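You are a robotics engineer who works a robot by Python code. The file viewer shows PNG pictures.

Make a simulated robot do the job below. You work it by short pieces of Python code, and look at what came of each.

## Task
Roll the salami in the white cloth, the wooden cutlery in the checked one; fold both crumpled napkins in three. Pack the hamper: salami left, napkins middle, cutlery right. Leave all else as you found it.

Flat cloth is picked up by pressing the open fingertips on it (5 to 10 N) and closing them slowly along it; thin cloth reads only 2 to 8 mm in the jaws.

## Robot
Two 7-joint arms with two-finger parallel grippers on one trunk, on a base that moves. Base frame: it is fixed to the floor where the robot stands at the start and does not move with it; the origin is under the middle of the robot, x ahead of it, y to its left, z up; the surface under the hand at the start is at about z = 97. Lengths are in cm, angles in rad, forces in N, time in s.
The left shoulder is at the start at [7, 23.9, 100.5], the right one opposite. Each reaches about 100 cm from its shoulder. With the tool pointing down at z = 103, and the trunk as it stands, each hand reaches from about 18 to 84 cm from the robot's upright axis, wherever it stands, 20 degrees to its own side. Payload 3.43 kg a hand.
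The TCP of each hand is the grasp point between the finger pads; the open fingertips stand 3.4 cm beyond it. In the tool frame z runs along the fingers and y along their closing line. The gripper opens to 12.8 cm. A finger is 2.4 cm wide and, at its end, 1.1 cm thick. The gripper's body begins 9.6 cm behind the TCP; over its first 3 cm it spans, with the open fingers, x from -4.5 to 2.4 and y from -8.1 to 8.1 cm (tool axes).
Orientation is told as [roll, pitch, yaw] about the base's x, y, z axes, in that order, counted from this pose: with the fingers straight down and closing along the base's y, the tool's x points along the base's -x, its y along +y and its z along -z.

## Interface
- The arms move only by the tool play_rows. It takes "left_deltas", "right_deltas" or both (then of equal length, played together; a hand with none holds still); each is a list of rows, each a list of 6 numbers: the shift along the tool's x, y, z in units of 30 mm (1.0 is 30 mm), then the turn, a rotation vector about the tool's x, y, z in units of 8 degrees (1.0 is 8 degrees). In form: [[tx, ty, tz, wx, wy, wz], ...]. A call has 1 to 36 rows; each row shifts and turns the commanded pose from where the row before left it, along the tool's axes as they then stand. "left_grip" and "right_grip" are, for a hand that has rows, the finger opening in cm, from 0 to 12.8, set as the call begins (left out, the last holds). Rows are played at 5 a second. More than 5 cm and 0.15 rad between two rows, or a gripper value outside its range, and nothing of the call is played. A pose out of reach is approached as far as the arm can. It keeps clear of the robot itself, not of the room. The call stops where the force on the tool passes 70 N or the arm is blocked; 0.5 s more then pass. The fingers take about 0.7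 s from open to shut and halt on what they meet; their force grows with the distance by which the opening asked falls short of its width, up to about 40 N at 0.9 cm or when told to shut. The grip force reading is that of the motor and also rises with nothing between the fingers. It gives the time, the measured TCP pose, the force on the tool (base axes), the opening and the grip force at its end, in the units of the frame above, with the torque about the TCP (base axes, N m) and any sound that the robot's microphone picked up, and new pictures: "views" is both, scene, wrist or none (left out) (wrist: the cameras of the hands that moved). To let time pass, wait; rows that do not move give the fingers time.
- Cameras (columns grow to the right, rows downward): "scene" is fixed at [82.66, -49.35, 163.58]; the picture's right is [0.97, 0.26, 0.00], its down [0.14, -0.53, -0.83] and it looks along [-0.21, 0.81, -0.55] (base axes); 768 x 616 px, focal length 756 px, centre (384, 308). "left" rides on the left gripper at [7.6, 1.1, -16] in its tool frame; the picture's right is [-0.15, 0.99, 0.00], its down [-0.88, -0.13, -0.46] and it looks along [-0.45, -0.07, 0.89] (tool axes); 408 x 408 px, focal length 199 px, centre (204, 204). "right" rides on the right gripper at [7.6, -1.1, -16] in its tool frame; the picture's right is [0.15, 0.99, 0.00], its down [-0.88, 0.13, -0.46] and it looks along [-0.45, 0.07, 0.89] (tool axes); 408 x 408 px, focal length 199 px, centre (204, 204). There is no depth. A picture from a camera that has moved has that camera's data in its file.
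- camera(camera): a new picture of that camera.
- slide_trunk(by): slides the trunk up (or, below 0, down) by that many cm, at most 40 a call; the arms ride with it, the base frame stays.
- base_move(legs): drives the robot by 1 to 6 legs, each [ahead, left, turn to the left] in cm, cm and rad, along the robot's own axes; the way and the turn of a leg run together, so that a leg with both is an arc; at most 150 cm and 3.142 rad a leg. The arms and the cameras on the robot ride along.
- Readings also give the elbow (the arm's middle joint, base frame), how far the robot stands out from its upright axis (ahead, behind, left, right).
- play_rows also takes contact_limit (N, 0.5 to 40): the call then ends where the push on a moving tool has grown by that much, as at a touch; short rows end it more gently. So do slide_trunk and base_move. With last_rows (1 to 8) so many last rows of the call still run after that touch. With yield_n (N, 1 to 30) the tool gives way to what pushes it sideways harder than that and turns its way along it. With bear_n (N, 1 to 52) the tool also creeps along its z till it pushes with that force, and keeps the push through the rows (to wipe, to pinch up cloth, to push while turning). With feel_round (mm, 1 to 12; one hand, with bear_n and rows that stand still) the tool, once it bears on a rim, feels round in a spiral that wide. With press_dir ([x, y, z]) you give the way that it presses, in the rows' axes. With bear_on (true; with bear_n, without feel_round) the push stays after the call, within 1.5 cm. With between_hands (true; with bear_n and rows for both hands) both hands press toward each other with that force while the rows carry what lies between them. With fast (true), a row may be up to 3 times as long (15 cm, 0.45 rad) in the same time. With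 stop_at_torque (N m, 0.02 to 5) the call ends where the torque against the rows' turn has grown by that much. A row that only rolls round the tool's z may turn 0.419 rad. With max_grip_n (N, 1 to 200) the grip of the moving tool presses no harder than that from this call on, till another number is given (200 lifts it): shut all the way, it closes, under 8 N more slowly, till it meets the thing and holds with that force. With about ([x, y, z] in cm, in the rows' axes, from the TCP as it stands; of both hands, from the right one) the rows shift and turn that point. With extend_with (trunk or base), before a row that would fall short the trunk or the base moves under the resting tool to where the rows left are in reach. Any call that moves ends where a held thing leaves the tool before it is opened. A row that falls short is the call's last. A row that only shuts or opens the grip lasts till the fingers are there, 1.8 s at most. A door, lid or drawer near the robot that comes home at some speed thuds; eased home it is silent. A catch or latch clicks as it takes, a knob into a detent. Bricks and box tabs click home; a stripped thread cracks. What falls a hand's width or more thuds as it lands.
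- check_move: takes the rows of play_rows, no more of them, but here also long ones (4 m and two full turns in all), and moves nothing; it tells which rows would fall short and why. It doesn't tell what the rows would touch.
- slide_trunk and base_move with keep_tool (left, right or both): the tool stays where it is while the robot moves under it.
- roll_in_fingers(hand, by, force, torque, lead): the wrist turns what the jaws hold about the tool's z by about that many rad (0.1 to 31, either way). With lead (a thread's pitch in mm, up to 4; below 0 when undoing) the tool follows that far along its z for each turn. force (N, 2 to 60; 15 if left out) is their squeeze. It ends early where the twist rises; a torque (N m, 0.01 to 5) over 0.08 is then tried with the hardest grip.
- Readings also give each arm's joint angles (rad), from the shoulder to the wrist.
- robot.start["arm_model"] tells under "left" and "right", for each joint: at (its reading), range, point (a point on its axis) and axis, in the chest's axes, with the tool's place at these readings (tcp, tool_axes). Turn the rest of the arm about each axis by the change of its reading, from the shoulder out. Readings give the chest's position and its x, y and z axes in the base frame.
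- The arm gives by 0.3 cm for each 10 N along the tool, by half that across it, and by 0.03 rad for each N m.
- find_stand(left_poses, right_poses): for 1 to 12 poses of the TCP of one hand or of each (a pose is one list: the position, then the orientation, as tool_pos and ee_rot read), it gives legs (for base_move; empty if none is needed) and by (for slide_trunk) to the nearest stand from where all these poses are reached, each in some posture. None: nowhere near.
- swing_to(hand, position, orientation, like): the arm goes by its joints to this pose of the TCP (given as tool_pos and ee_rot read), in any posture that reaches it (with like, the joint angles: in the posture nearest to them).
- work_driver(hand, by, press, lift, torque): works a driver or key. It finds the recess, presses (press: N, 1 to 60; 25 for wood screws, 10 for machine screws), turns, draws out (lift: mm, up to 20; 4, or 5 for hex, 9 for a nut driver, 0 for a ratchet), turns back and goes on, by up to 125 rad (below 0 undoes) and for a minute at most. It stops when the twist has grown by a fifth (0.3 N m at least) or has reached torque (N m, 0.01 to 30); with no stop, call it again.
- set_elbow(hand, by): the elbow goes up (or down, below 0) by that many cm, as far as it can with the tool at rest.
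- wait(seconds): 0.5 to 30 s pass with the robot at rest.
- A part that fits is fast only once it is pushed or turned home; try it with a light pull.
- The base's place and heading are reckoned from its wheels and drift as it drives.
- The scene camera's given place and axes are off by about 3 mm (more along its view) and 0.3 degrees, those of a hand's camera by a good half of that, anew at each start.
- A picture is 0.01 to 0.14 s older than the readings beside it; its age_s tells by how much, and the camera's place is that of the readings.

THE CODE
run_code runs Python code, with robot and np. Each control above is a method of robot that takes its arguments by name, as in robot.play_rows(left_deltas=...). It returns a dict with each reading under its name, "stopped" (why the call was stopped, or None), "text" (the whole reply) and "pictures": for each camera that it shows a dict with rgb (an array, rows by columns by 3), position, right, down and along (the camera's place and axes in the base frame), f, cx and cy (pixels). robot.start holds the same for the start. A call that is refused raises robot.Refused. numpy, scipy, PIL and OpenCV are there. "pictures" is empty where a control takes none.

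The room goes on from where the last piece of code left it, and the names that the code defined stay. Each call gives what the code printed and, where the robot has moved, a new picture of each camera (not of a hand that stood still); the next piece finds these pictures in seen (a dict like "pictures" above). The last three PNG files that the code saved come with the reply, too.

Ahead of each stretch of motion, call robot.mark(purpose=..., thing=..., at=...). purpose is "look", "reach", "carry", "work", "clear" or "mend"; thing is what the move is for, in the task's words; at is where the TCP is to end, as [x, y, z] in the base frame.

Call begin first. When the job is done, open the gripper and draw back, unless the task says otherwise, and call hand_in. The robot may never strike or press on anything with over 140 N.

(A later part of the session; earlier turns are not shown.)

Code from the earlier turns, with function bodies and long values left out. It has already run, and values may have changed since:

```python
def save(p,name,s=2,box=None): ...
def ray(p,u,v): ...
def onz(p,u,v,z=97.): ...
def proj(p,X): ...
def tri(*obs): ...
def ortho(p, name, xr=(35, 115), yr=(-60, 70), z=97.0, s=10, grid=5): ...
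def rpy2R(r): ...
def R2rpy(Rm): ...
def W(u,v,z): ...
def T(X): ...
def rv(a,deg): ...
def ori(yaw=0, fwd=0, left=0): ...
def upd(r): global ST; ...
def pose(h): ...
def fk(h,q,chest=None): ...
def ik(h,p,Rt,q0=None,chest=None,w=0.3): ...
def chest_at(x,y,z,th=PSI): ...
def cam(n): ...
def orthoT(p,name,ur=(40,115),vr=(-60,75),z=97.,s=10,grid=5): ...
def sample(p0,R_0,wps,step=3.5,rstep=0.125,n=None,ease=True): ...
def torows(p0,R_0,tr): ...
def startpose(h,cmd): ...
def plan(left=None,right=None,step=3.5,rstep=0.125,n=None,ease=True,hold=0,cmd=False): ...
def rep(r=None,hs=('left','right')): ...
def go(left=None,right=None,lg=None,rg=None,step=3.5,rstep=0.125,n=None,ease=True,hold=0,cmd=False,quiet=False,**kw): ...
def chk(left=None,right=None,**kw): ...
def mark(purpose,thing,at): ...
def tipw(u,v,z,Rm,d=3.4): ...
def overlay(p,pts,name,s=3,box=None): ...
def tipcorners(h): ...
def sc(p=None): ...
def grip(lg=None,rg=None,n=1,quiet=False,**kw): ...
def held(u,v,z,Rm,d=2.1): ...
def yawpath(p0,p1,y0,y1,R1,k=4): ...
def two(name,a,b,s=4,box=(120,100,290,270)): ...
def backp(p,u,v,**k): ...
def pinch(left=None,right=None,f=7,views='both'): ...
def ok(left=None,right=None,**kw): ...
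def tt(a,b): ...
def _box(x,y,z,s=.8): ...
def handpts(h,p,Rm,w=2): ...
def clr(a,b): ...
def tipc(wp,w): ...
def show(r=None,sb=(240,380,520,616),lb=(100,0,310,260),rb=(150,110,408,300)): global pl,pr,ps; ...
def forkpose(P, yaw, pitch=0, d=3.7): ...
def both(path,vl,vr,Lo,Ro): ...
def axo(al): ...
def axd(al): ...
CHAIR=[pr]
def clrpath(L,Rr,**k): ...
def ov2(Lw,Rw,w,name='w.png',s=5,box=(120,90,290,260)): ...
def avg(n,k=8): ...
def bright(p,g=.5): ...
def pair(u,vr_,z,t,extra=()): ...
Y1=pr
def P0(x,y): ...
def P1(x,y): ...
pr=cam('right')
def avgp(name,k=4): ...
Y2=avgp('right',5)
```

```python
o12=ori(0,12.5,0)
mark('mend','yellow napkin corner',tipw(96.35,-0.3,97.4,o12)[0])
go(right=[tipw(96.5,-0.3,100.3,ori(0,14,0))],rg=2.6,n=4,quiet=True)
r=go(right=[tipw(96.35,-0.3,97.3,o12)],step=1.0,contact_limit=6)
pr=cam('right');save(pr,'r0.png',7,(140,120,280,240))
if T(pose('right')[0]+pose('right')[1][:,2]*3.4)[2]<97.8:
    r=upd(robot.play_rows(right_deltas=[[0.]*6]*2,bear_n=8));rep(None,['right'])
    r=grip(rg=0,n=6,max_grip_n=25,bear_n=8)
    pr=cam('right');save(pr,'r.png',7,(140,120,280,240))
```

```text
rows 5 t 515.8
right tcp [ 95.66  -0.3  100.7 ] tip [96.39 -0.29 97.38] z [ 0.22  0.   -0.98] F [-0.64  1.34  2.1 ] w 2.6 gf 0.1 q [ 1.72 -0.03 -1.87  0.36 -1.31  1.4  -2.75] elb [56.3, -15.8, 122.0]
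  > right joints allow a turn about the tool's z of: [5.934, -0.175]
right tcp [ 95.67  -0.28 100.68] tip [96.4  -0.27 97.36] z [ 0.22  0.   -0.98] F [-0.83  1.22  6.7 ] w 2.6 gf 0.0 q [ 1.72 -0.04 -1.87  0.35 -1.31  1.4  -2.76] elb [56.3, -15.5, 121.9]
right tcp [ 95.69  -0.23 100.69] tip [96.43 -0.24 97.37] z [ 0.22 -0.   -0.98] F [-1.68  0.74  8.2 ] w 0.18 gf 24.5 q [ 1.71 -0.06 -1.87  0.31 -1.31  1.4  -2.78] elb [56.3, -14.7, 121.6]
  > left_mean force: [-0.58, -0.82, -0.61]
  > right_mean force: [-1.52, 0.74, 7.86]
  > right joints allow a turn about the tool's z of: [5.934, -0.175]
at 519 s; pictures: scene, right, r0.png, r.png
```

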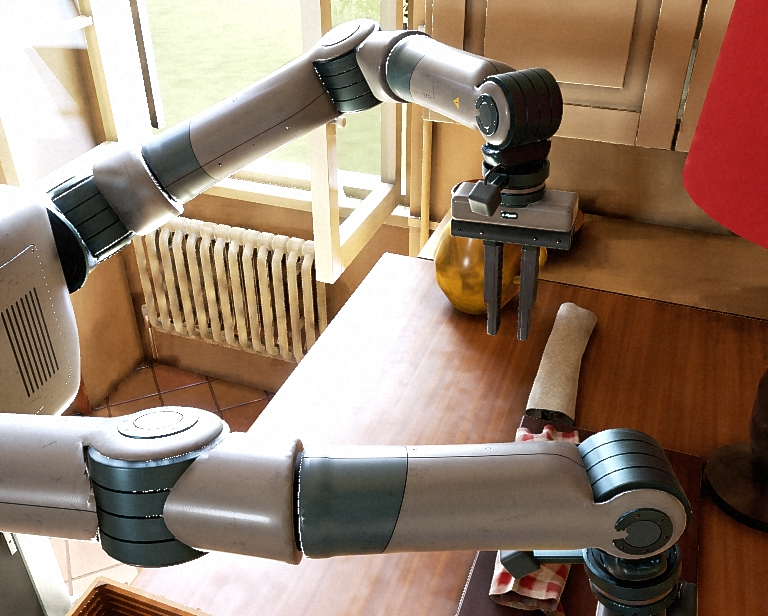

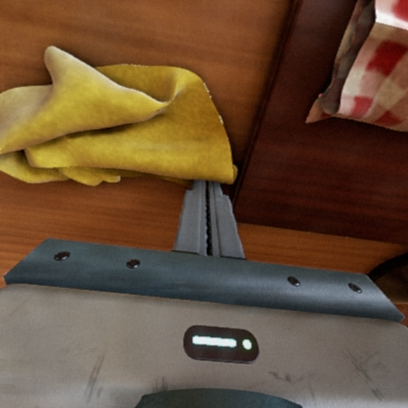

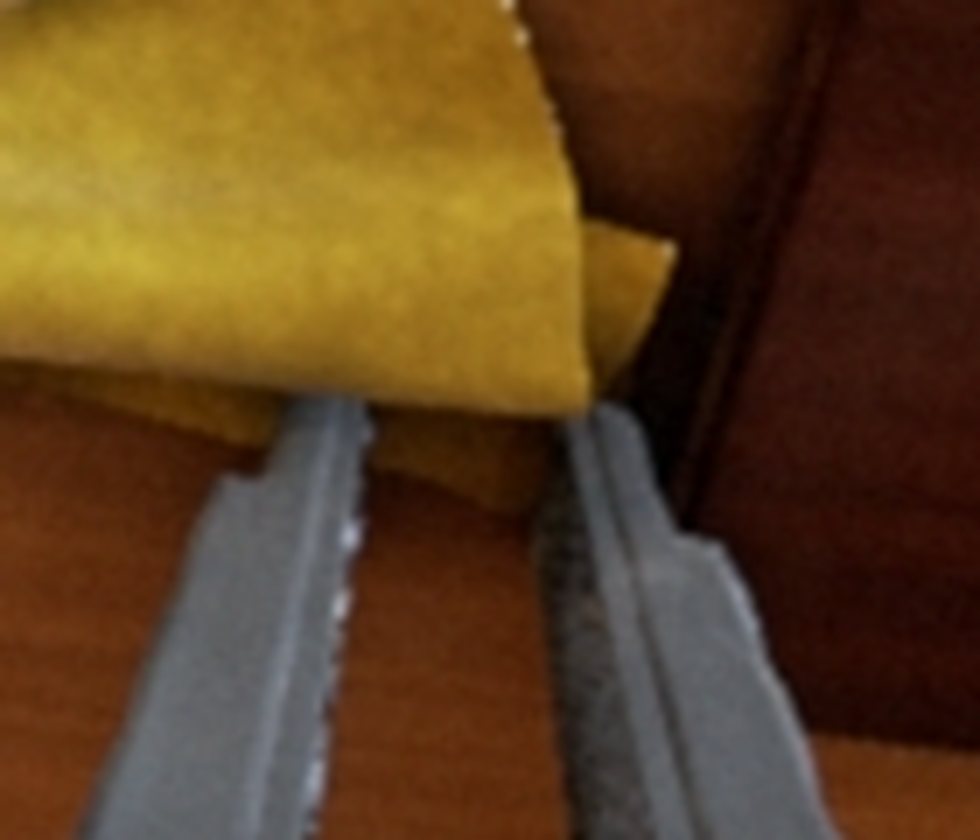

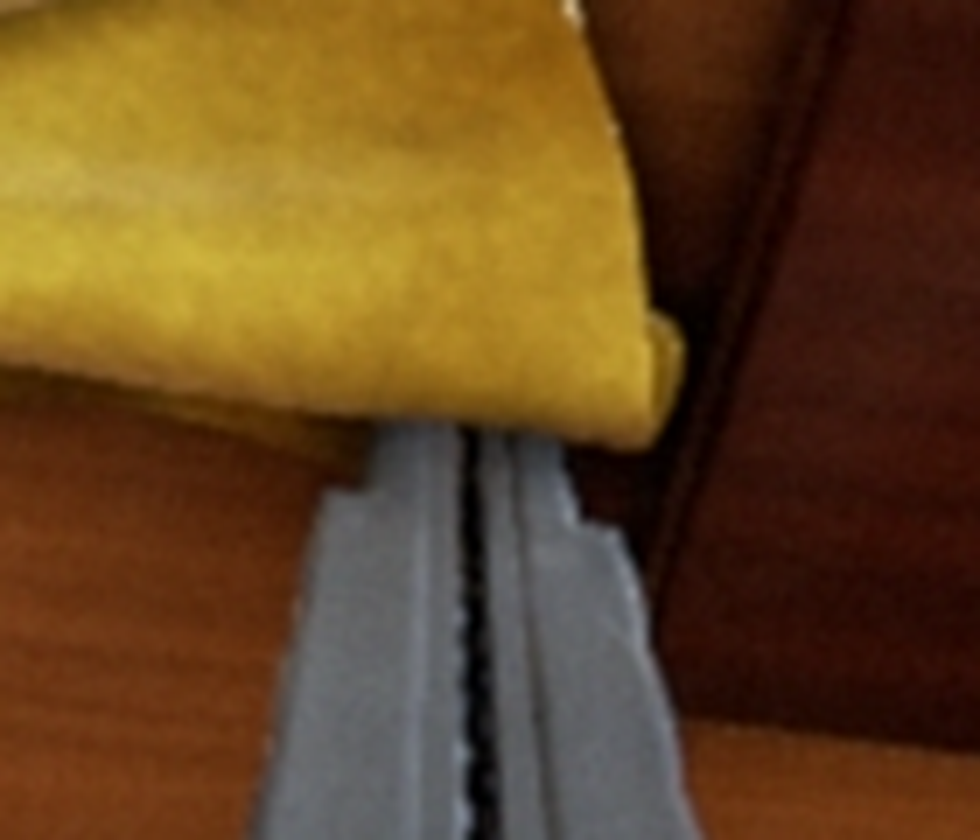

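```python
Rw=[tipw(96.5,-1,103,ori(0,19,0)),tipw(94,-4,115,ori(-15,28,0)),tipw(87,-4,129,ori(-35,36,0)),tipw(75,0,138,ori(-60,32,0)),tipw(63,12,139,ori(-90,20,5))]
Lw=[tipw(76,33,112,ori(90,3,-1)),tipw(72,35,113,ori(90,3,-1)),tipw(68,38,114,ori(90,3,-5)),tipw(64,40,115,ori(90,3,-10)),tipw(61,41,116,ori(90,3,-14))]
print([round(clr(a,b),1) for a,b in zip(Lw,Rw)])
mark('carry','yellow napkin',Rw[-1][0])
if ok(Lw,Rw):
    r=go(left=Lw,right=Rw,step=3.5)
    r=upd(robot.wait(seconds=0.8))
pl=avgp('left');pr=avgp('right');ps=sc(avgp('scene'))
save(pr,'r.png',2.5);save(pl,'l.png',2.5);save(ps,'s.png',1.6)
```

```text
[np.float64(21.0), np.float64(24.0), np.float64(26.4), np.float64(26.2), np.float64(20.9)]
rows 21 t 524.5
left tcp [ 60.9   41.89 119.28] tip [ 61.07  41.06 115.99] z [ 0.05 -0.24 -0.97] F [-0.65 -0.57  0.  ] w 2.4 gf 0.0 q [ 2.27  1.03 -1.8   1.81 -1.    1.63 -0.75] elb [41.5, 64.5, 132.0]
right tcp [ 61.78  11.47 141.84] tip [ 62.96  11.77 138.66] z [ 0.34  0.09 -0.93] F [-0.65  0.44  0.8 ] w 0.18 gf 24.5 q [ 2.59  0.18 -1.79  1.29 -0.88  1.59 -0.48] elb [36.0, -22.7, 152.7]
  > left joints allow a turn about the tool's z of: [2.269, -4.014]
  > right joints allow a turn about the tool's z of: [3.84, -2.618]
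at 526 s; pictures: scene, right, left, r.png, l.png, s.png
```

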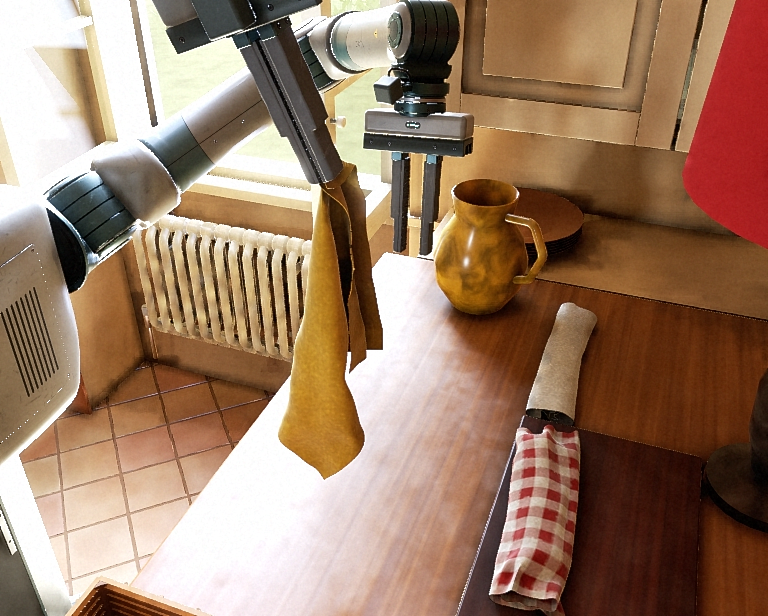

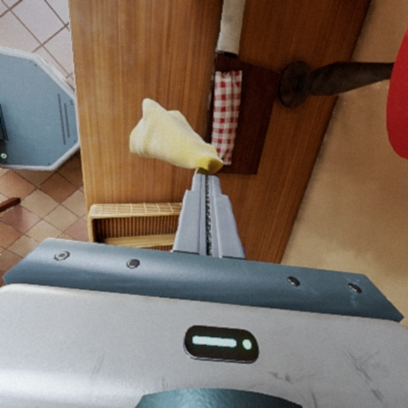

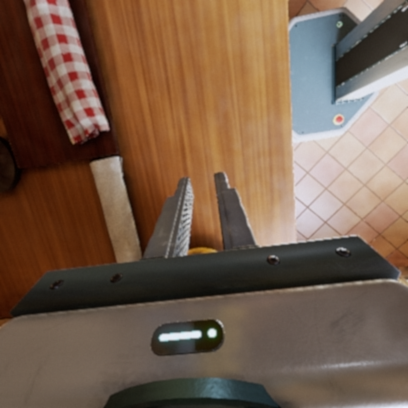

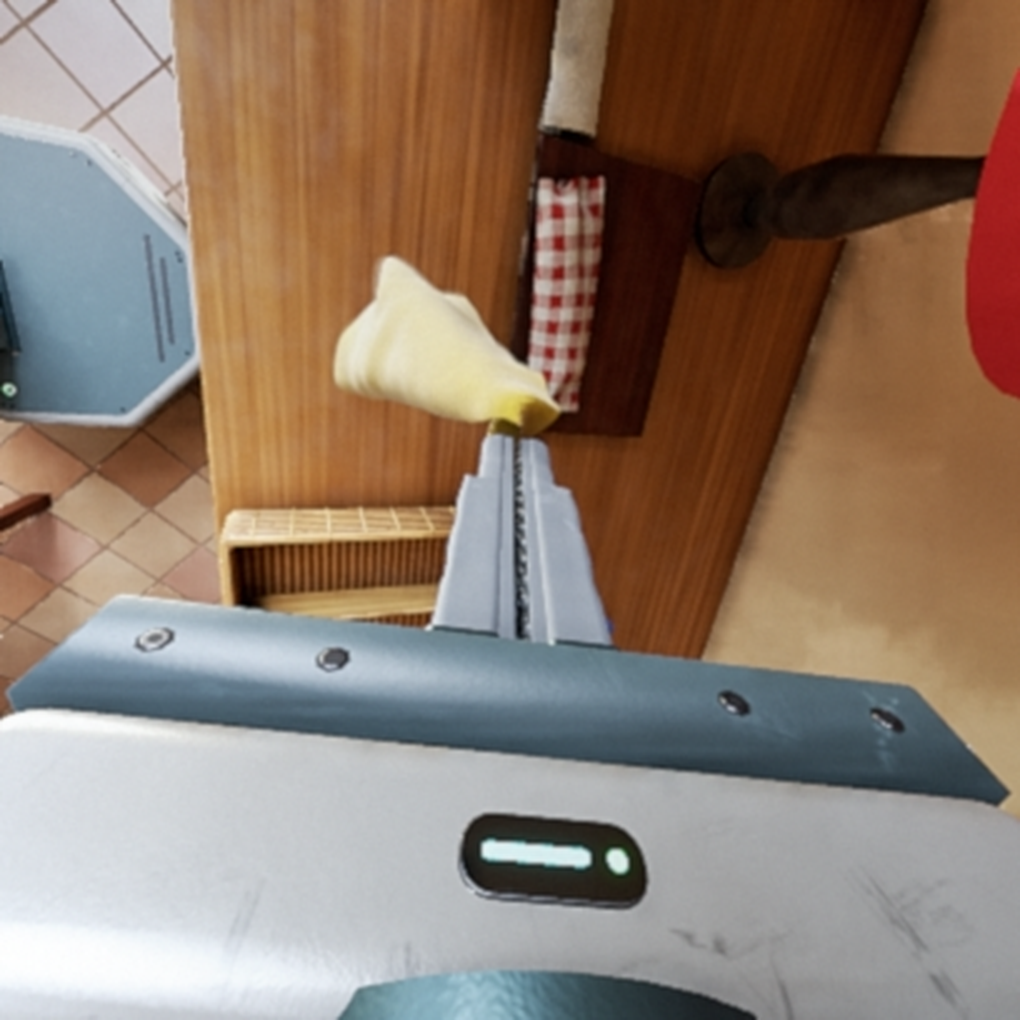

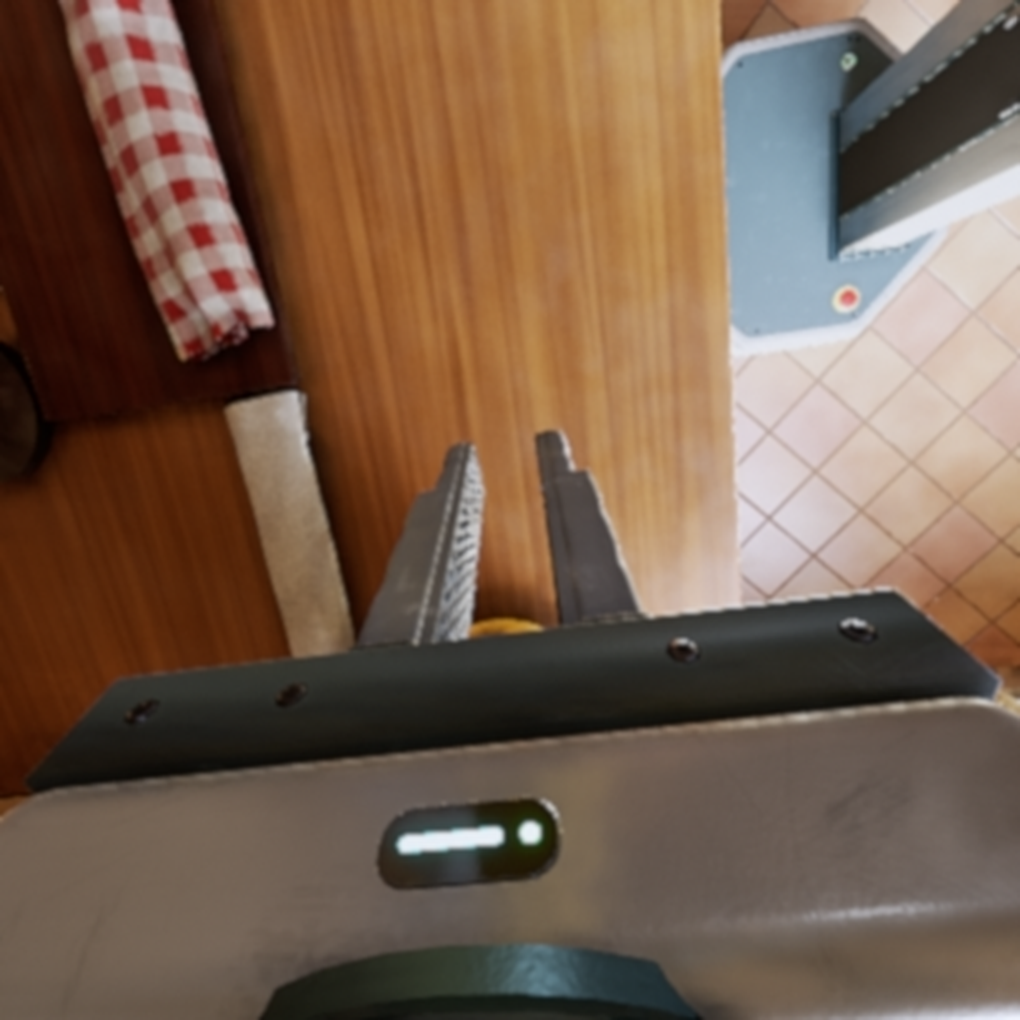

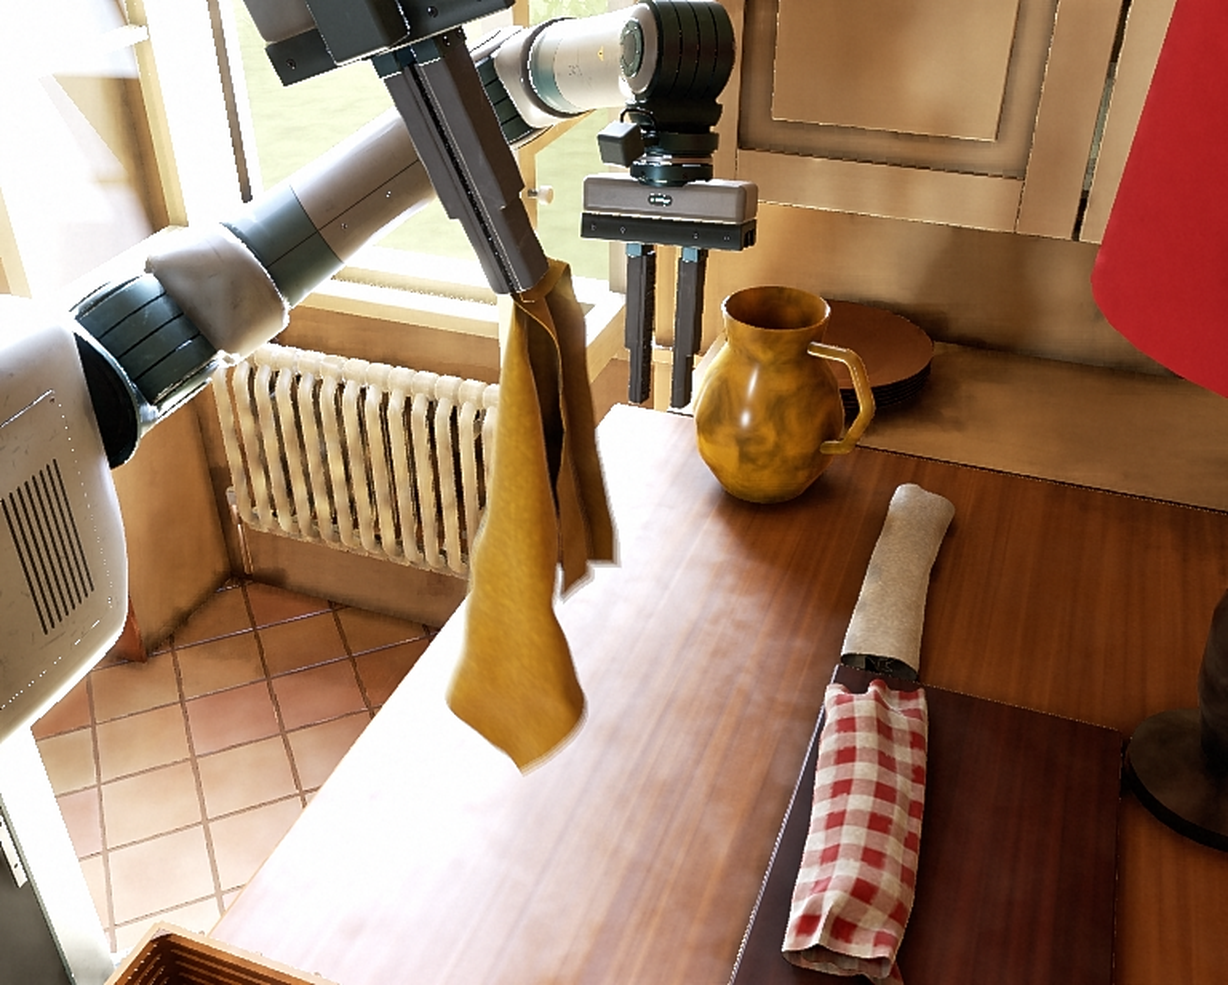

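```python
ps=sc(cam('scene'));pr=cam('right')
im=ps['rgb'].astype(float);q=dict(ps);q['rgb']=(255*(im/255)**0.75).astype(np.uint8)
save(q,'s.png',4,(250,140,420,500))
save(pr,'r.png',8,(115,85,240,200))
for n_,(x,y) in dict(a=(325,478),b=(351,372),c=(383,349),d=(367,349)).items():
    print(n_,backp(ps,x,y,v_=12).round(1),backp(ps,x,y,v_=16).round(1),backp(ps,x,y,v_=8).round(1))
```

```text
a [ 61.2  12.  102.7] [59.1 16.  98.1] [ 63.2   8.  107.3]
b [ 64.6  12.  118.3] [ 62.9  16.  114.9] [ 66.4   8.  121.8]
c [ 67.9  12.  122. ] [ 66.4  16.  118.8] [ 69.5   8.  125.1]
d [ 66.3  12.  121.5] [ 64.7  16.  118.3] [ 68.    8.  124.7]
at 529 s; pictures: s.png, r.png
```

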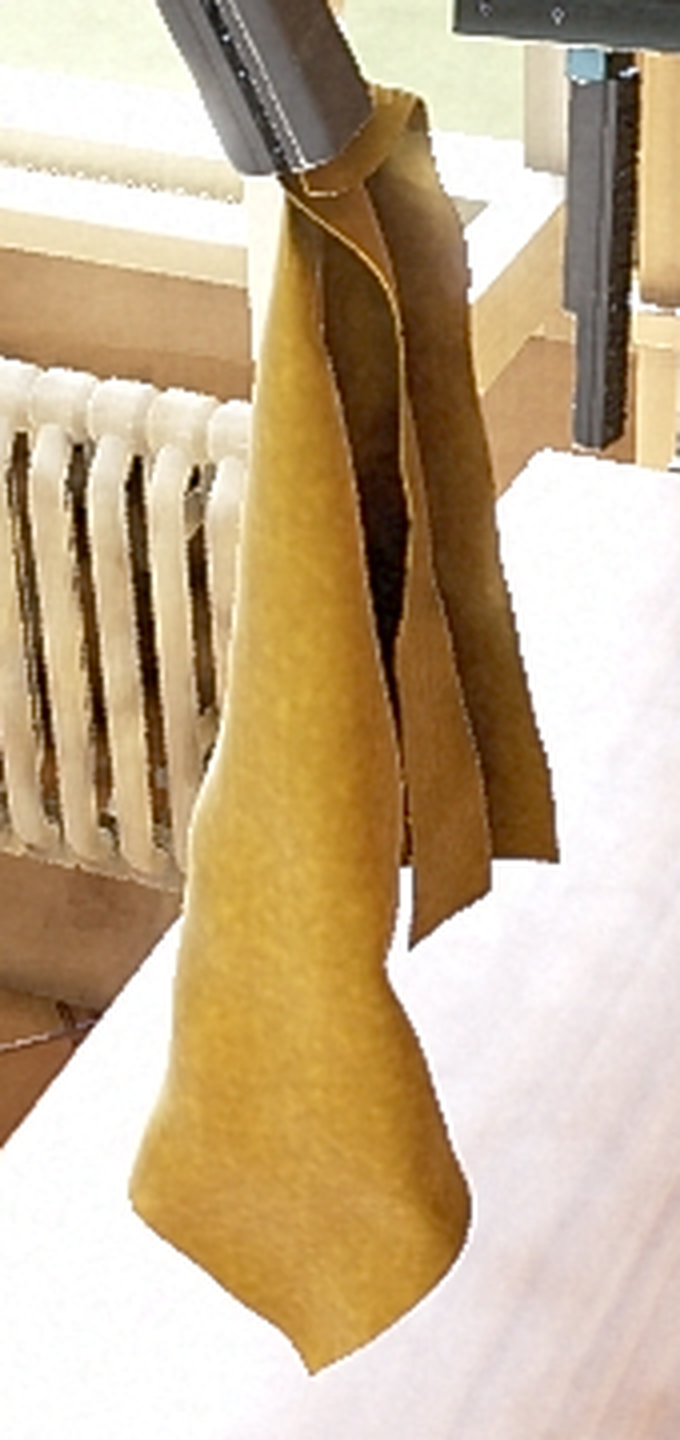

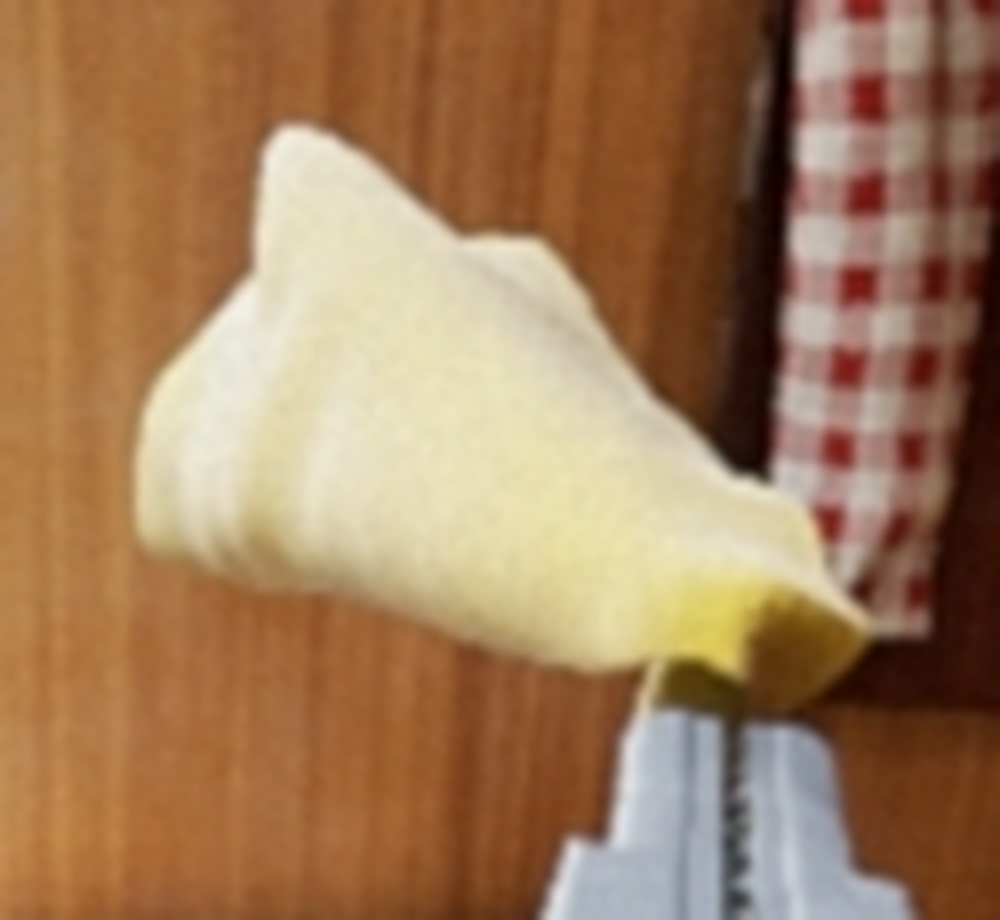

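```python
Rw=[tipw(68,22,135,ori(-90,17,12)),tipw(69,24,131,ori(-90,15,12)),tipw(63,14,118,ori(-90,8,8)),tipw(58,5,106,ori(-90,3,5)),tipw(55.5,0,101,ori(-90,0,4))]
Lw=[tipw(61,43,116,ori(90,3,-14)),tipw(61,44,116,ori(90,3,-14)),tipw(62,42,115,ori(90,3,-12)),tipw(64,37,113,ori(90,2,-8)),tipw(66,32,111,ori(90,0,-4))]
print([round(clr(a,b),1) for a,b in zip(Lw,Rw)])
mark('carry','yellow napkin',Rw[-1][0])
if ok(Lw,Rw):
    r=go(left=Lw,right=Rw,step=2.8)
pl=cam('left');pr=cam('right');ps=sc(cam('scene'))
save(pr,'r.png',2.5);save(pl,'l.png',2.5);save(ps,'s.png',3,(130,330,520,616))
```

```text
[np.float64(14.1), np.float64(11.4), np.float64(13.5), np.float64(15.7), np.float64(15.5)]
rows 22 t 533.7
left tcp [ 66.06  32.25 114.45] tip [ 66.06  32.   111.06] z [ 0.   -0.07 -1.  ] F [-0.67 -0.37  0.1 ] w 2.4 gf 0.0 q [ 2.17  0.73 -1.87  1.74 -1.08  1.56 -0.61] elb [49.5, 54.9, 135.2]
right tcp [ 55.32  -0.23 104.4 ] tip [ 55.32   0.01 101.01] z [ 0.    0.07 -1.  ] F [-0.88  0.72  1.  ] w 0.18 gf 24.5 q [ 2.25  0.5  -2.08  2.14 -1.1   1.09 -0.17] elb [43.0, -36.9, 140.1]
  > left joints allow a turn about the tool's z of: [2.443, -3.84]
  > right joints allow a turn about the tool's z of: [3.665, -2.967]
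at 534 s; pictures: scene, right, left, r.png, l.png, s.png
```

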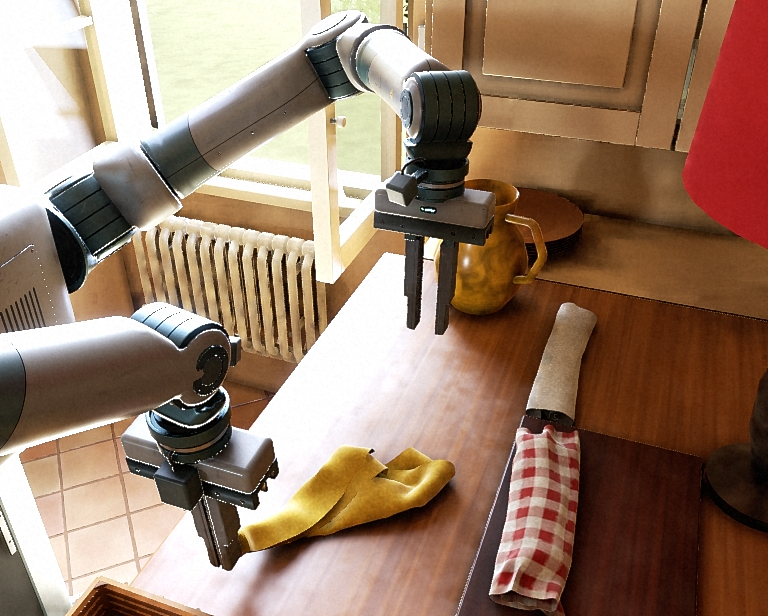

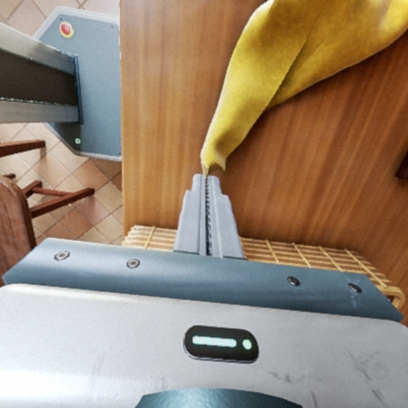

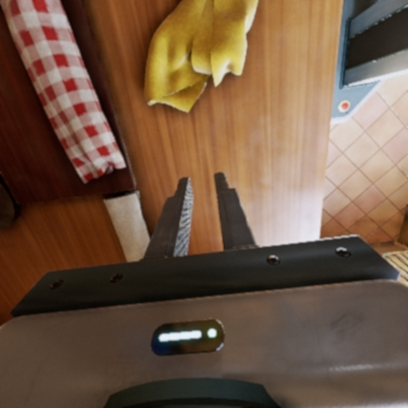

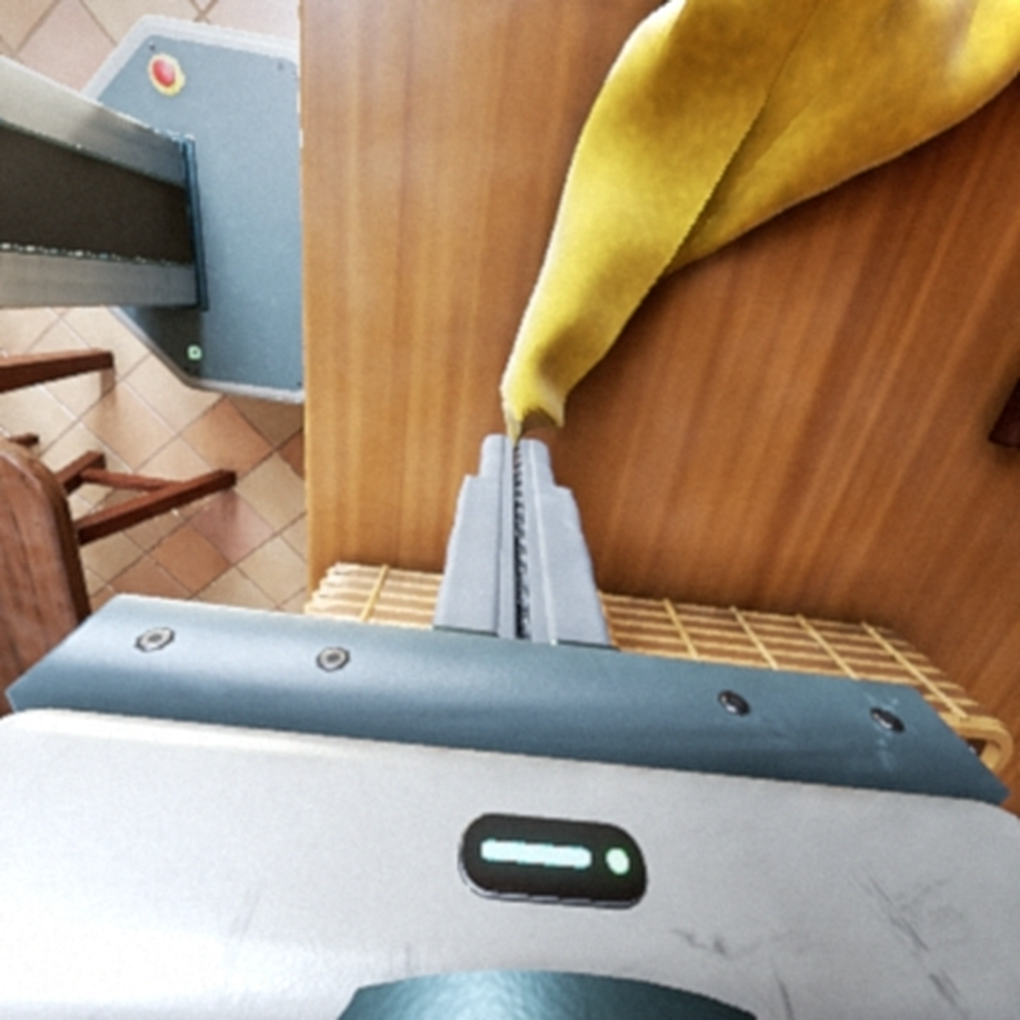

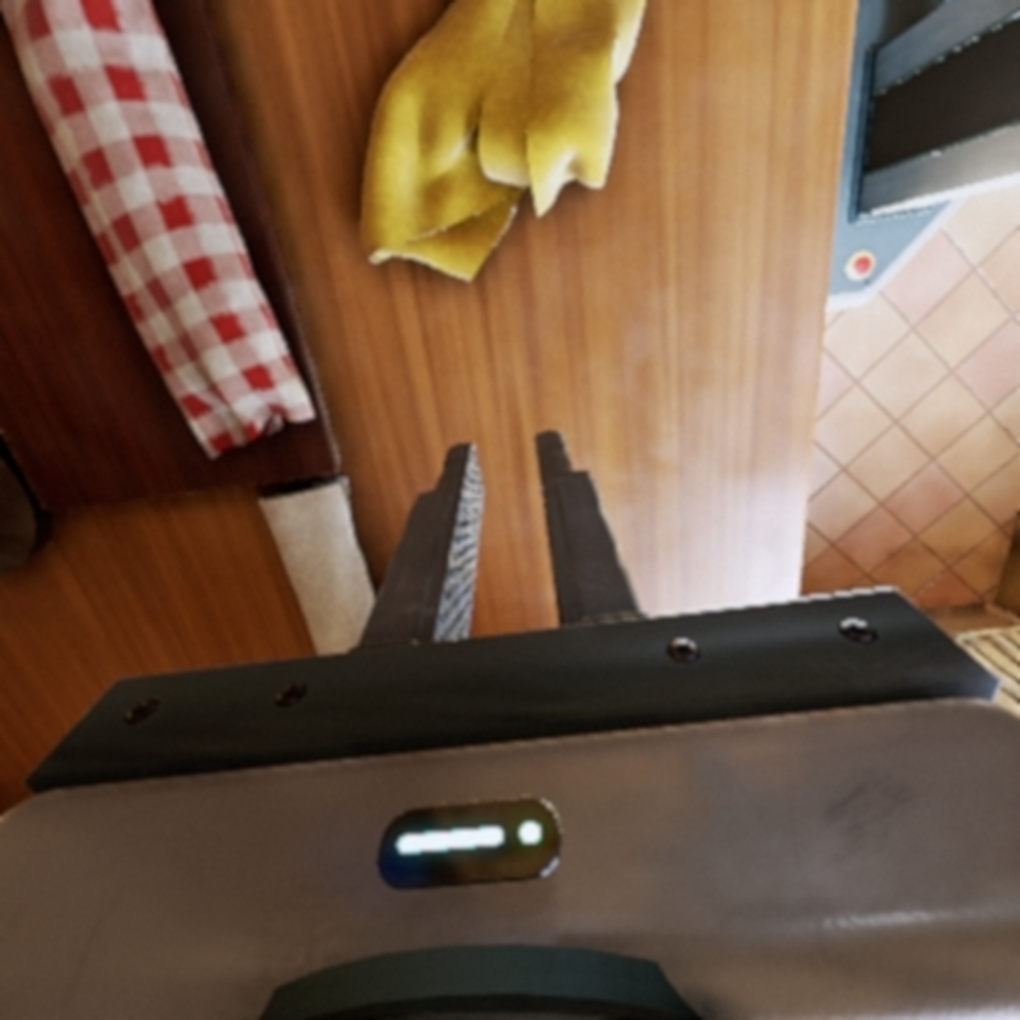

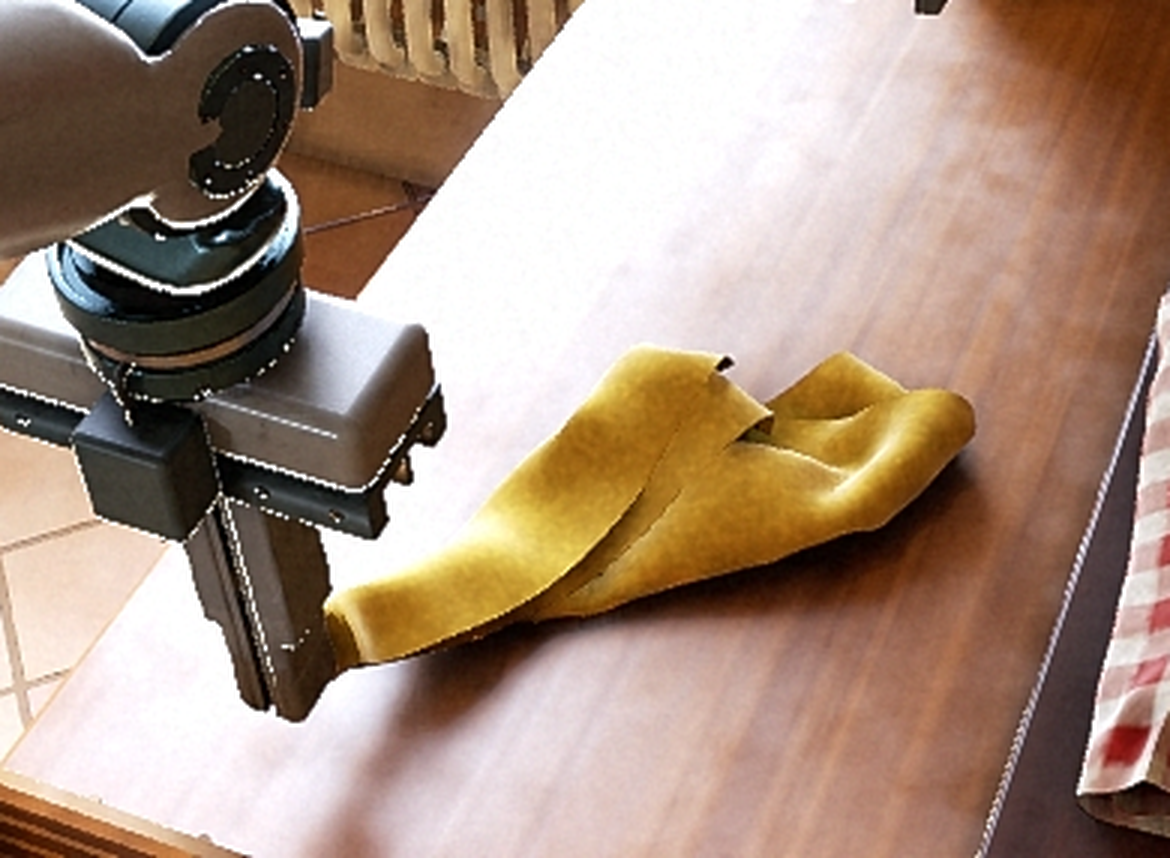

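```python
CHAIR.append(pr)
pl=avgp('left');ps=sc(avgp('scene'))
save(pl,'l.png',8,(135,0,270,125));save(ps,'s.png',8,(300,430,440,540))
B=tt((pl,541/2.5,216/2.5),(ps,130+733/3,330+361/3));print('B',B, np.linalg.norm(B[0]-np.array([55.3,0,101])))
print('C',tt((pl,470/2.5,280/2.5),(ps,130+845/3,330+352/3)))
```

```text
B (array([63.01, 21.8 , 98.6 ]), 0.09) 23.241414835920448
C (array([67.27, 24.34, 98.25]), 0.23)
at 534 s; pictures: l.png, s.png
```

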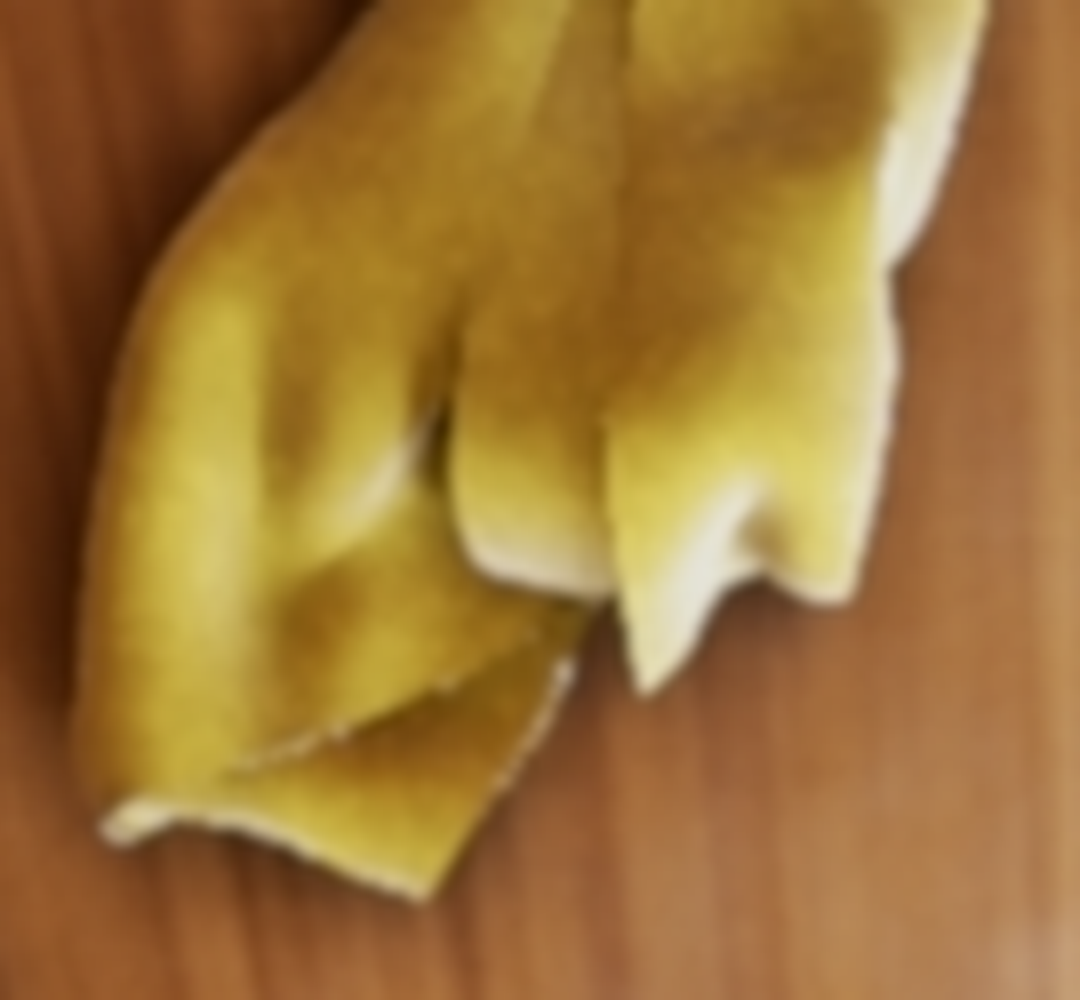

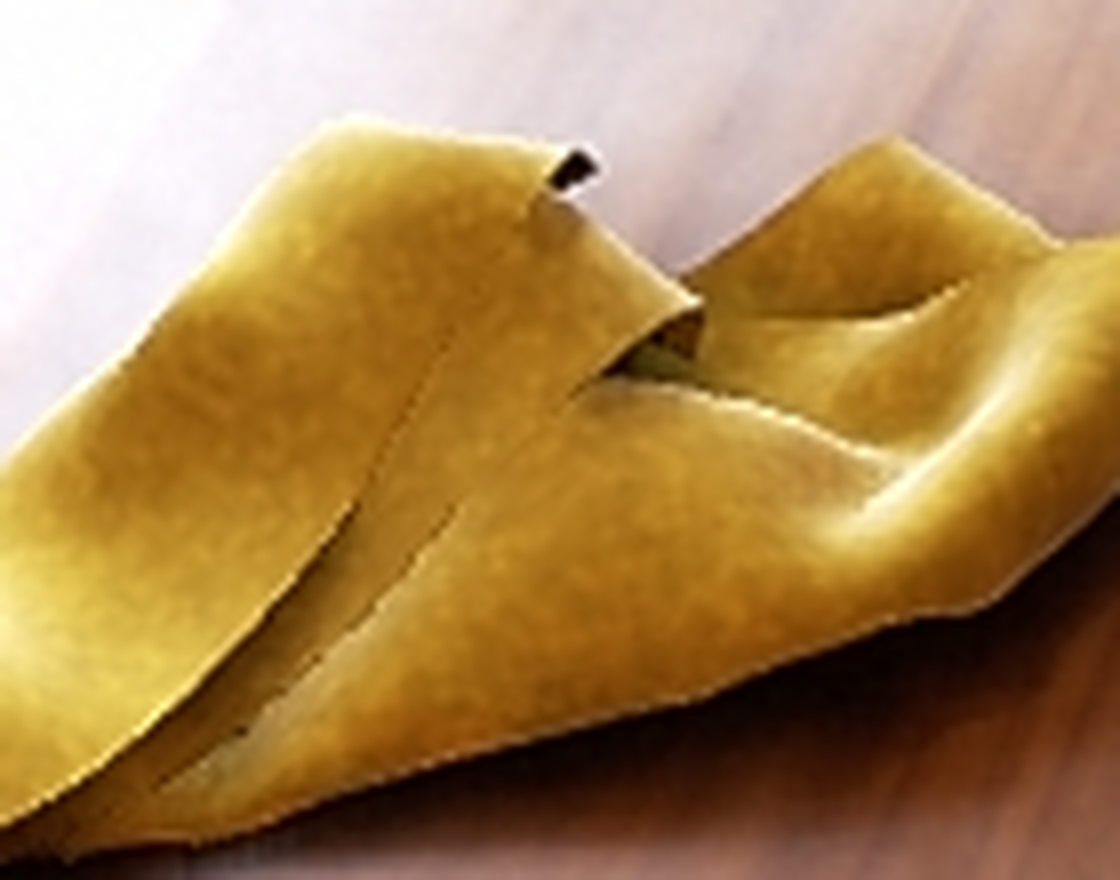

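```python
def PL(x,y): return (pl,135+x/8,y/8)
def PS(x,y): return (ps,300+x/8,430+y/8)
print('B',tt(PL(645,695),PS(597,170)))
print('ridge on E1',tt(PL(620,590),PS(572,148)),tt(PL(605,430),PS(520,215)))
print('D flap crest',tt(PL(470,560),PS(700,300)),tt(PL(455,470),PS(640,335)))
print('left crest',tt(PL(850,590),PS(350,120)))
orthoT(pl,'o.png',(56,72),(12,28),99.3,55,1)
```

```text
B (array([63.08, 21.81, 98.45]), 0.05)
ridge on E1 (array([ 63.32,  20.45, 100.2 ]), 0.05) (array([ 63.31,  18.4 , 100.71]), 0.04)
D flap crest (array([65.73, 19.43, 98.89]), 0.04) (array([65.53, 18.16, 99.29]), 0.28)
left crest (array([59.46, 20.84, 99.14]), 0.02)
at 534 s; pictures: o.png
```

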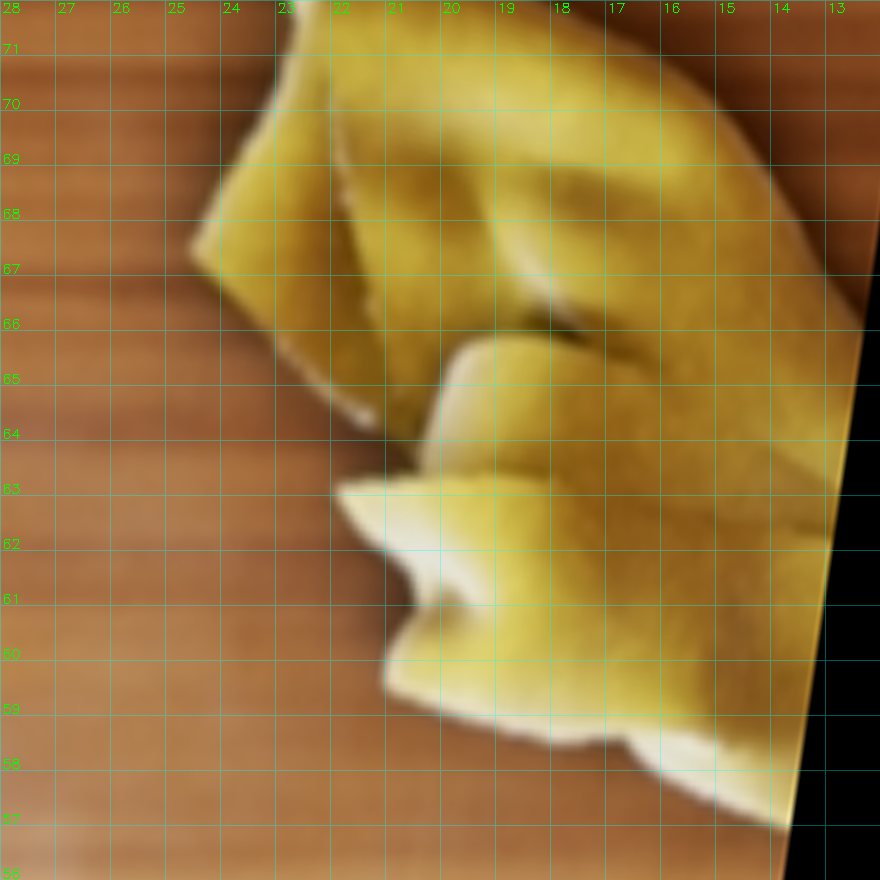

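```python
oB=ori(100,0,-2)
wB=tipw(62.25,21.55,97.3,oB)
print(clr(wB,pose('right')))
mark('reach','yellow napkin second corner',wB[0])
Lw=[tipw(62.6,22.8,104,oB),tipw(62.25,21.6,101.5,oB)]
if clr(wB,pose('right'))>1.5 and ok(Lw+[wB]):
    go(left=Lw,lg=2.8,step=3)
pl=avgp('left');ps=sc(cam('scene'))
overlay(pl,tipc(tipw(62.25,21.55,98.6,oB),2.8),'l.png',7,(130,90,280,220))
print('B',tt((pl,200,150),PS(597,170)))
```

```text
4.300667107442765
rows 7 t 536.5
left tcp [ 62.3   21.75 104.86] tip [ 62.3   21.64 101.46] z [ 0.   -0.03 -1.  ] F [-0.06 -0.41  0.2 ] w 2.8 gf 0.0 q [ 2.1   0.55 -1.94  1.94 -1.17  1.33 -0.14] elb [53.8, 48.0, 134.6]
  > left joints allow a turn about the tool's z of: [2.967, -3.491]
B (array([ 63.51,  18.52, 101.41]), 0.86)
at 536 s; pictures: scene, left, l.png
```

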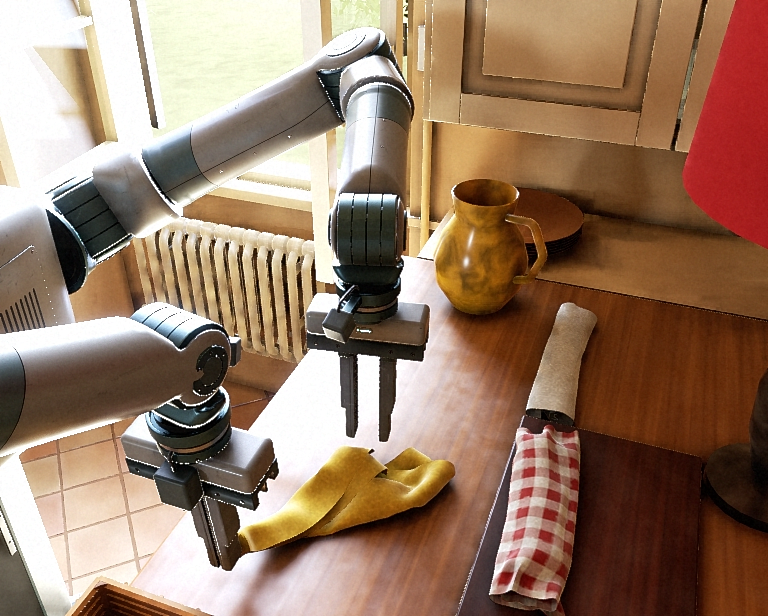

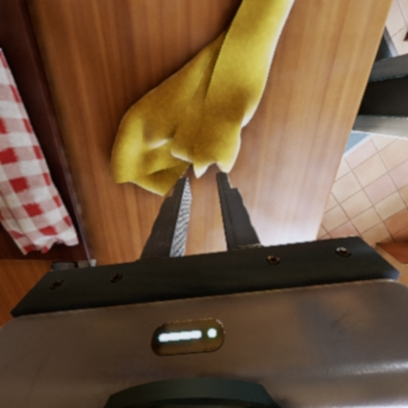

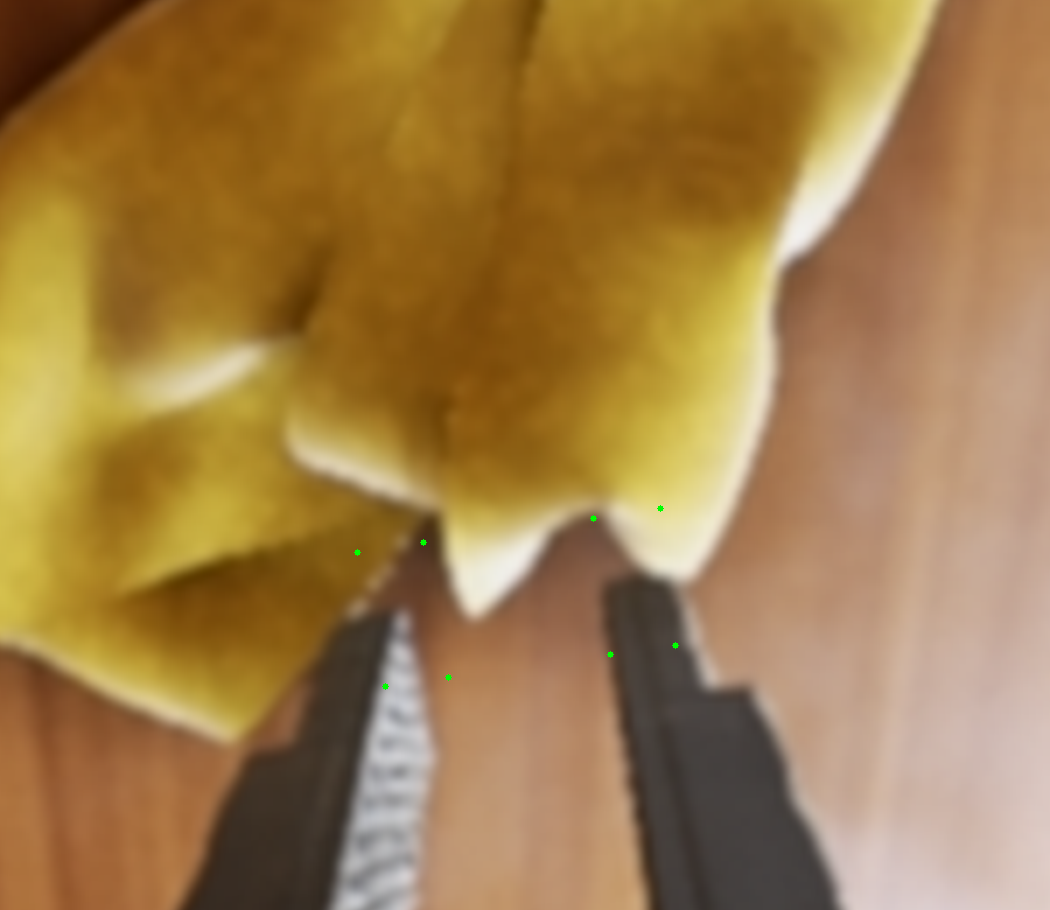

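```python
r=go(left=[tipw(62.45,21.4,97.25,oB)],lg=2.4,step=1.0,contact_limit=6)
pl=cam('left');save(pl,'l0.png',7,(130,100,280,220))
r=grip(lg=0,n=6,max_grip_n=25,bear_n=5)
pl=cam('left');save(pl,'l.png',7,(130,100,280,220))
ps=sc(cam('scene'));save(ps,'s.png',8,(300,420,440,540))
```

```text
rows 6 t 538.9
STOPPED stopped in row 6 (left hand): the force on the tool changed by as much as was asked; the commanded pose now lies on the row's line, as far along as the tool got
left tcp [ 62.46  21.58 101.4 ] tip [62.45 21.48 98.  ] z [-0.   -0.03 -1.  ] F [-0.45 -0.55 -0.1 ] w 2.4 gf 0.1 q [ 2.05  0.54 -1.97  1.96 -1.23  1.27 -0.12] elb [54.8, 47.6, 133.1]
  > left joints allow a turn about the tool's z of: [2.967, -3.491]
  > stopped in row 6 (left hand): the force on the tool changed by as much as was asked; the commanded pose now lies on the row's line, as far along as the tool got
left tcp [ 62.41  21.49 101.3 ] tip [62.4  21.36 97.9 ] z [-0.   -0.04 -1.  ] F [-1.59 -1.16  5.  ] w 0.22 gf 24.4 q [ 2.04  0.55 -1.97  1.96 -1.23  1.27 -0.11] elb [54.9, 47.7, 132.9]
  > left_mean force: [-1.41, -0.85, 5.43]
  > right_mean force: [-0.41, 0.55, 0.75]
  > left joints allow a turn about the tool's z of: [2.967, -3.491]
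at 541 s; pictures: scene, left, l0.png, l.png, s.png
```

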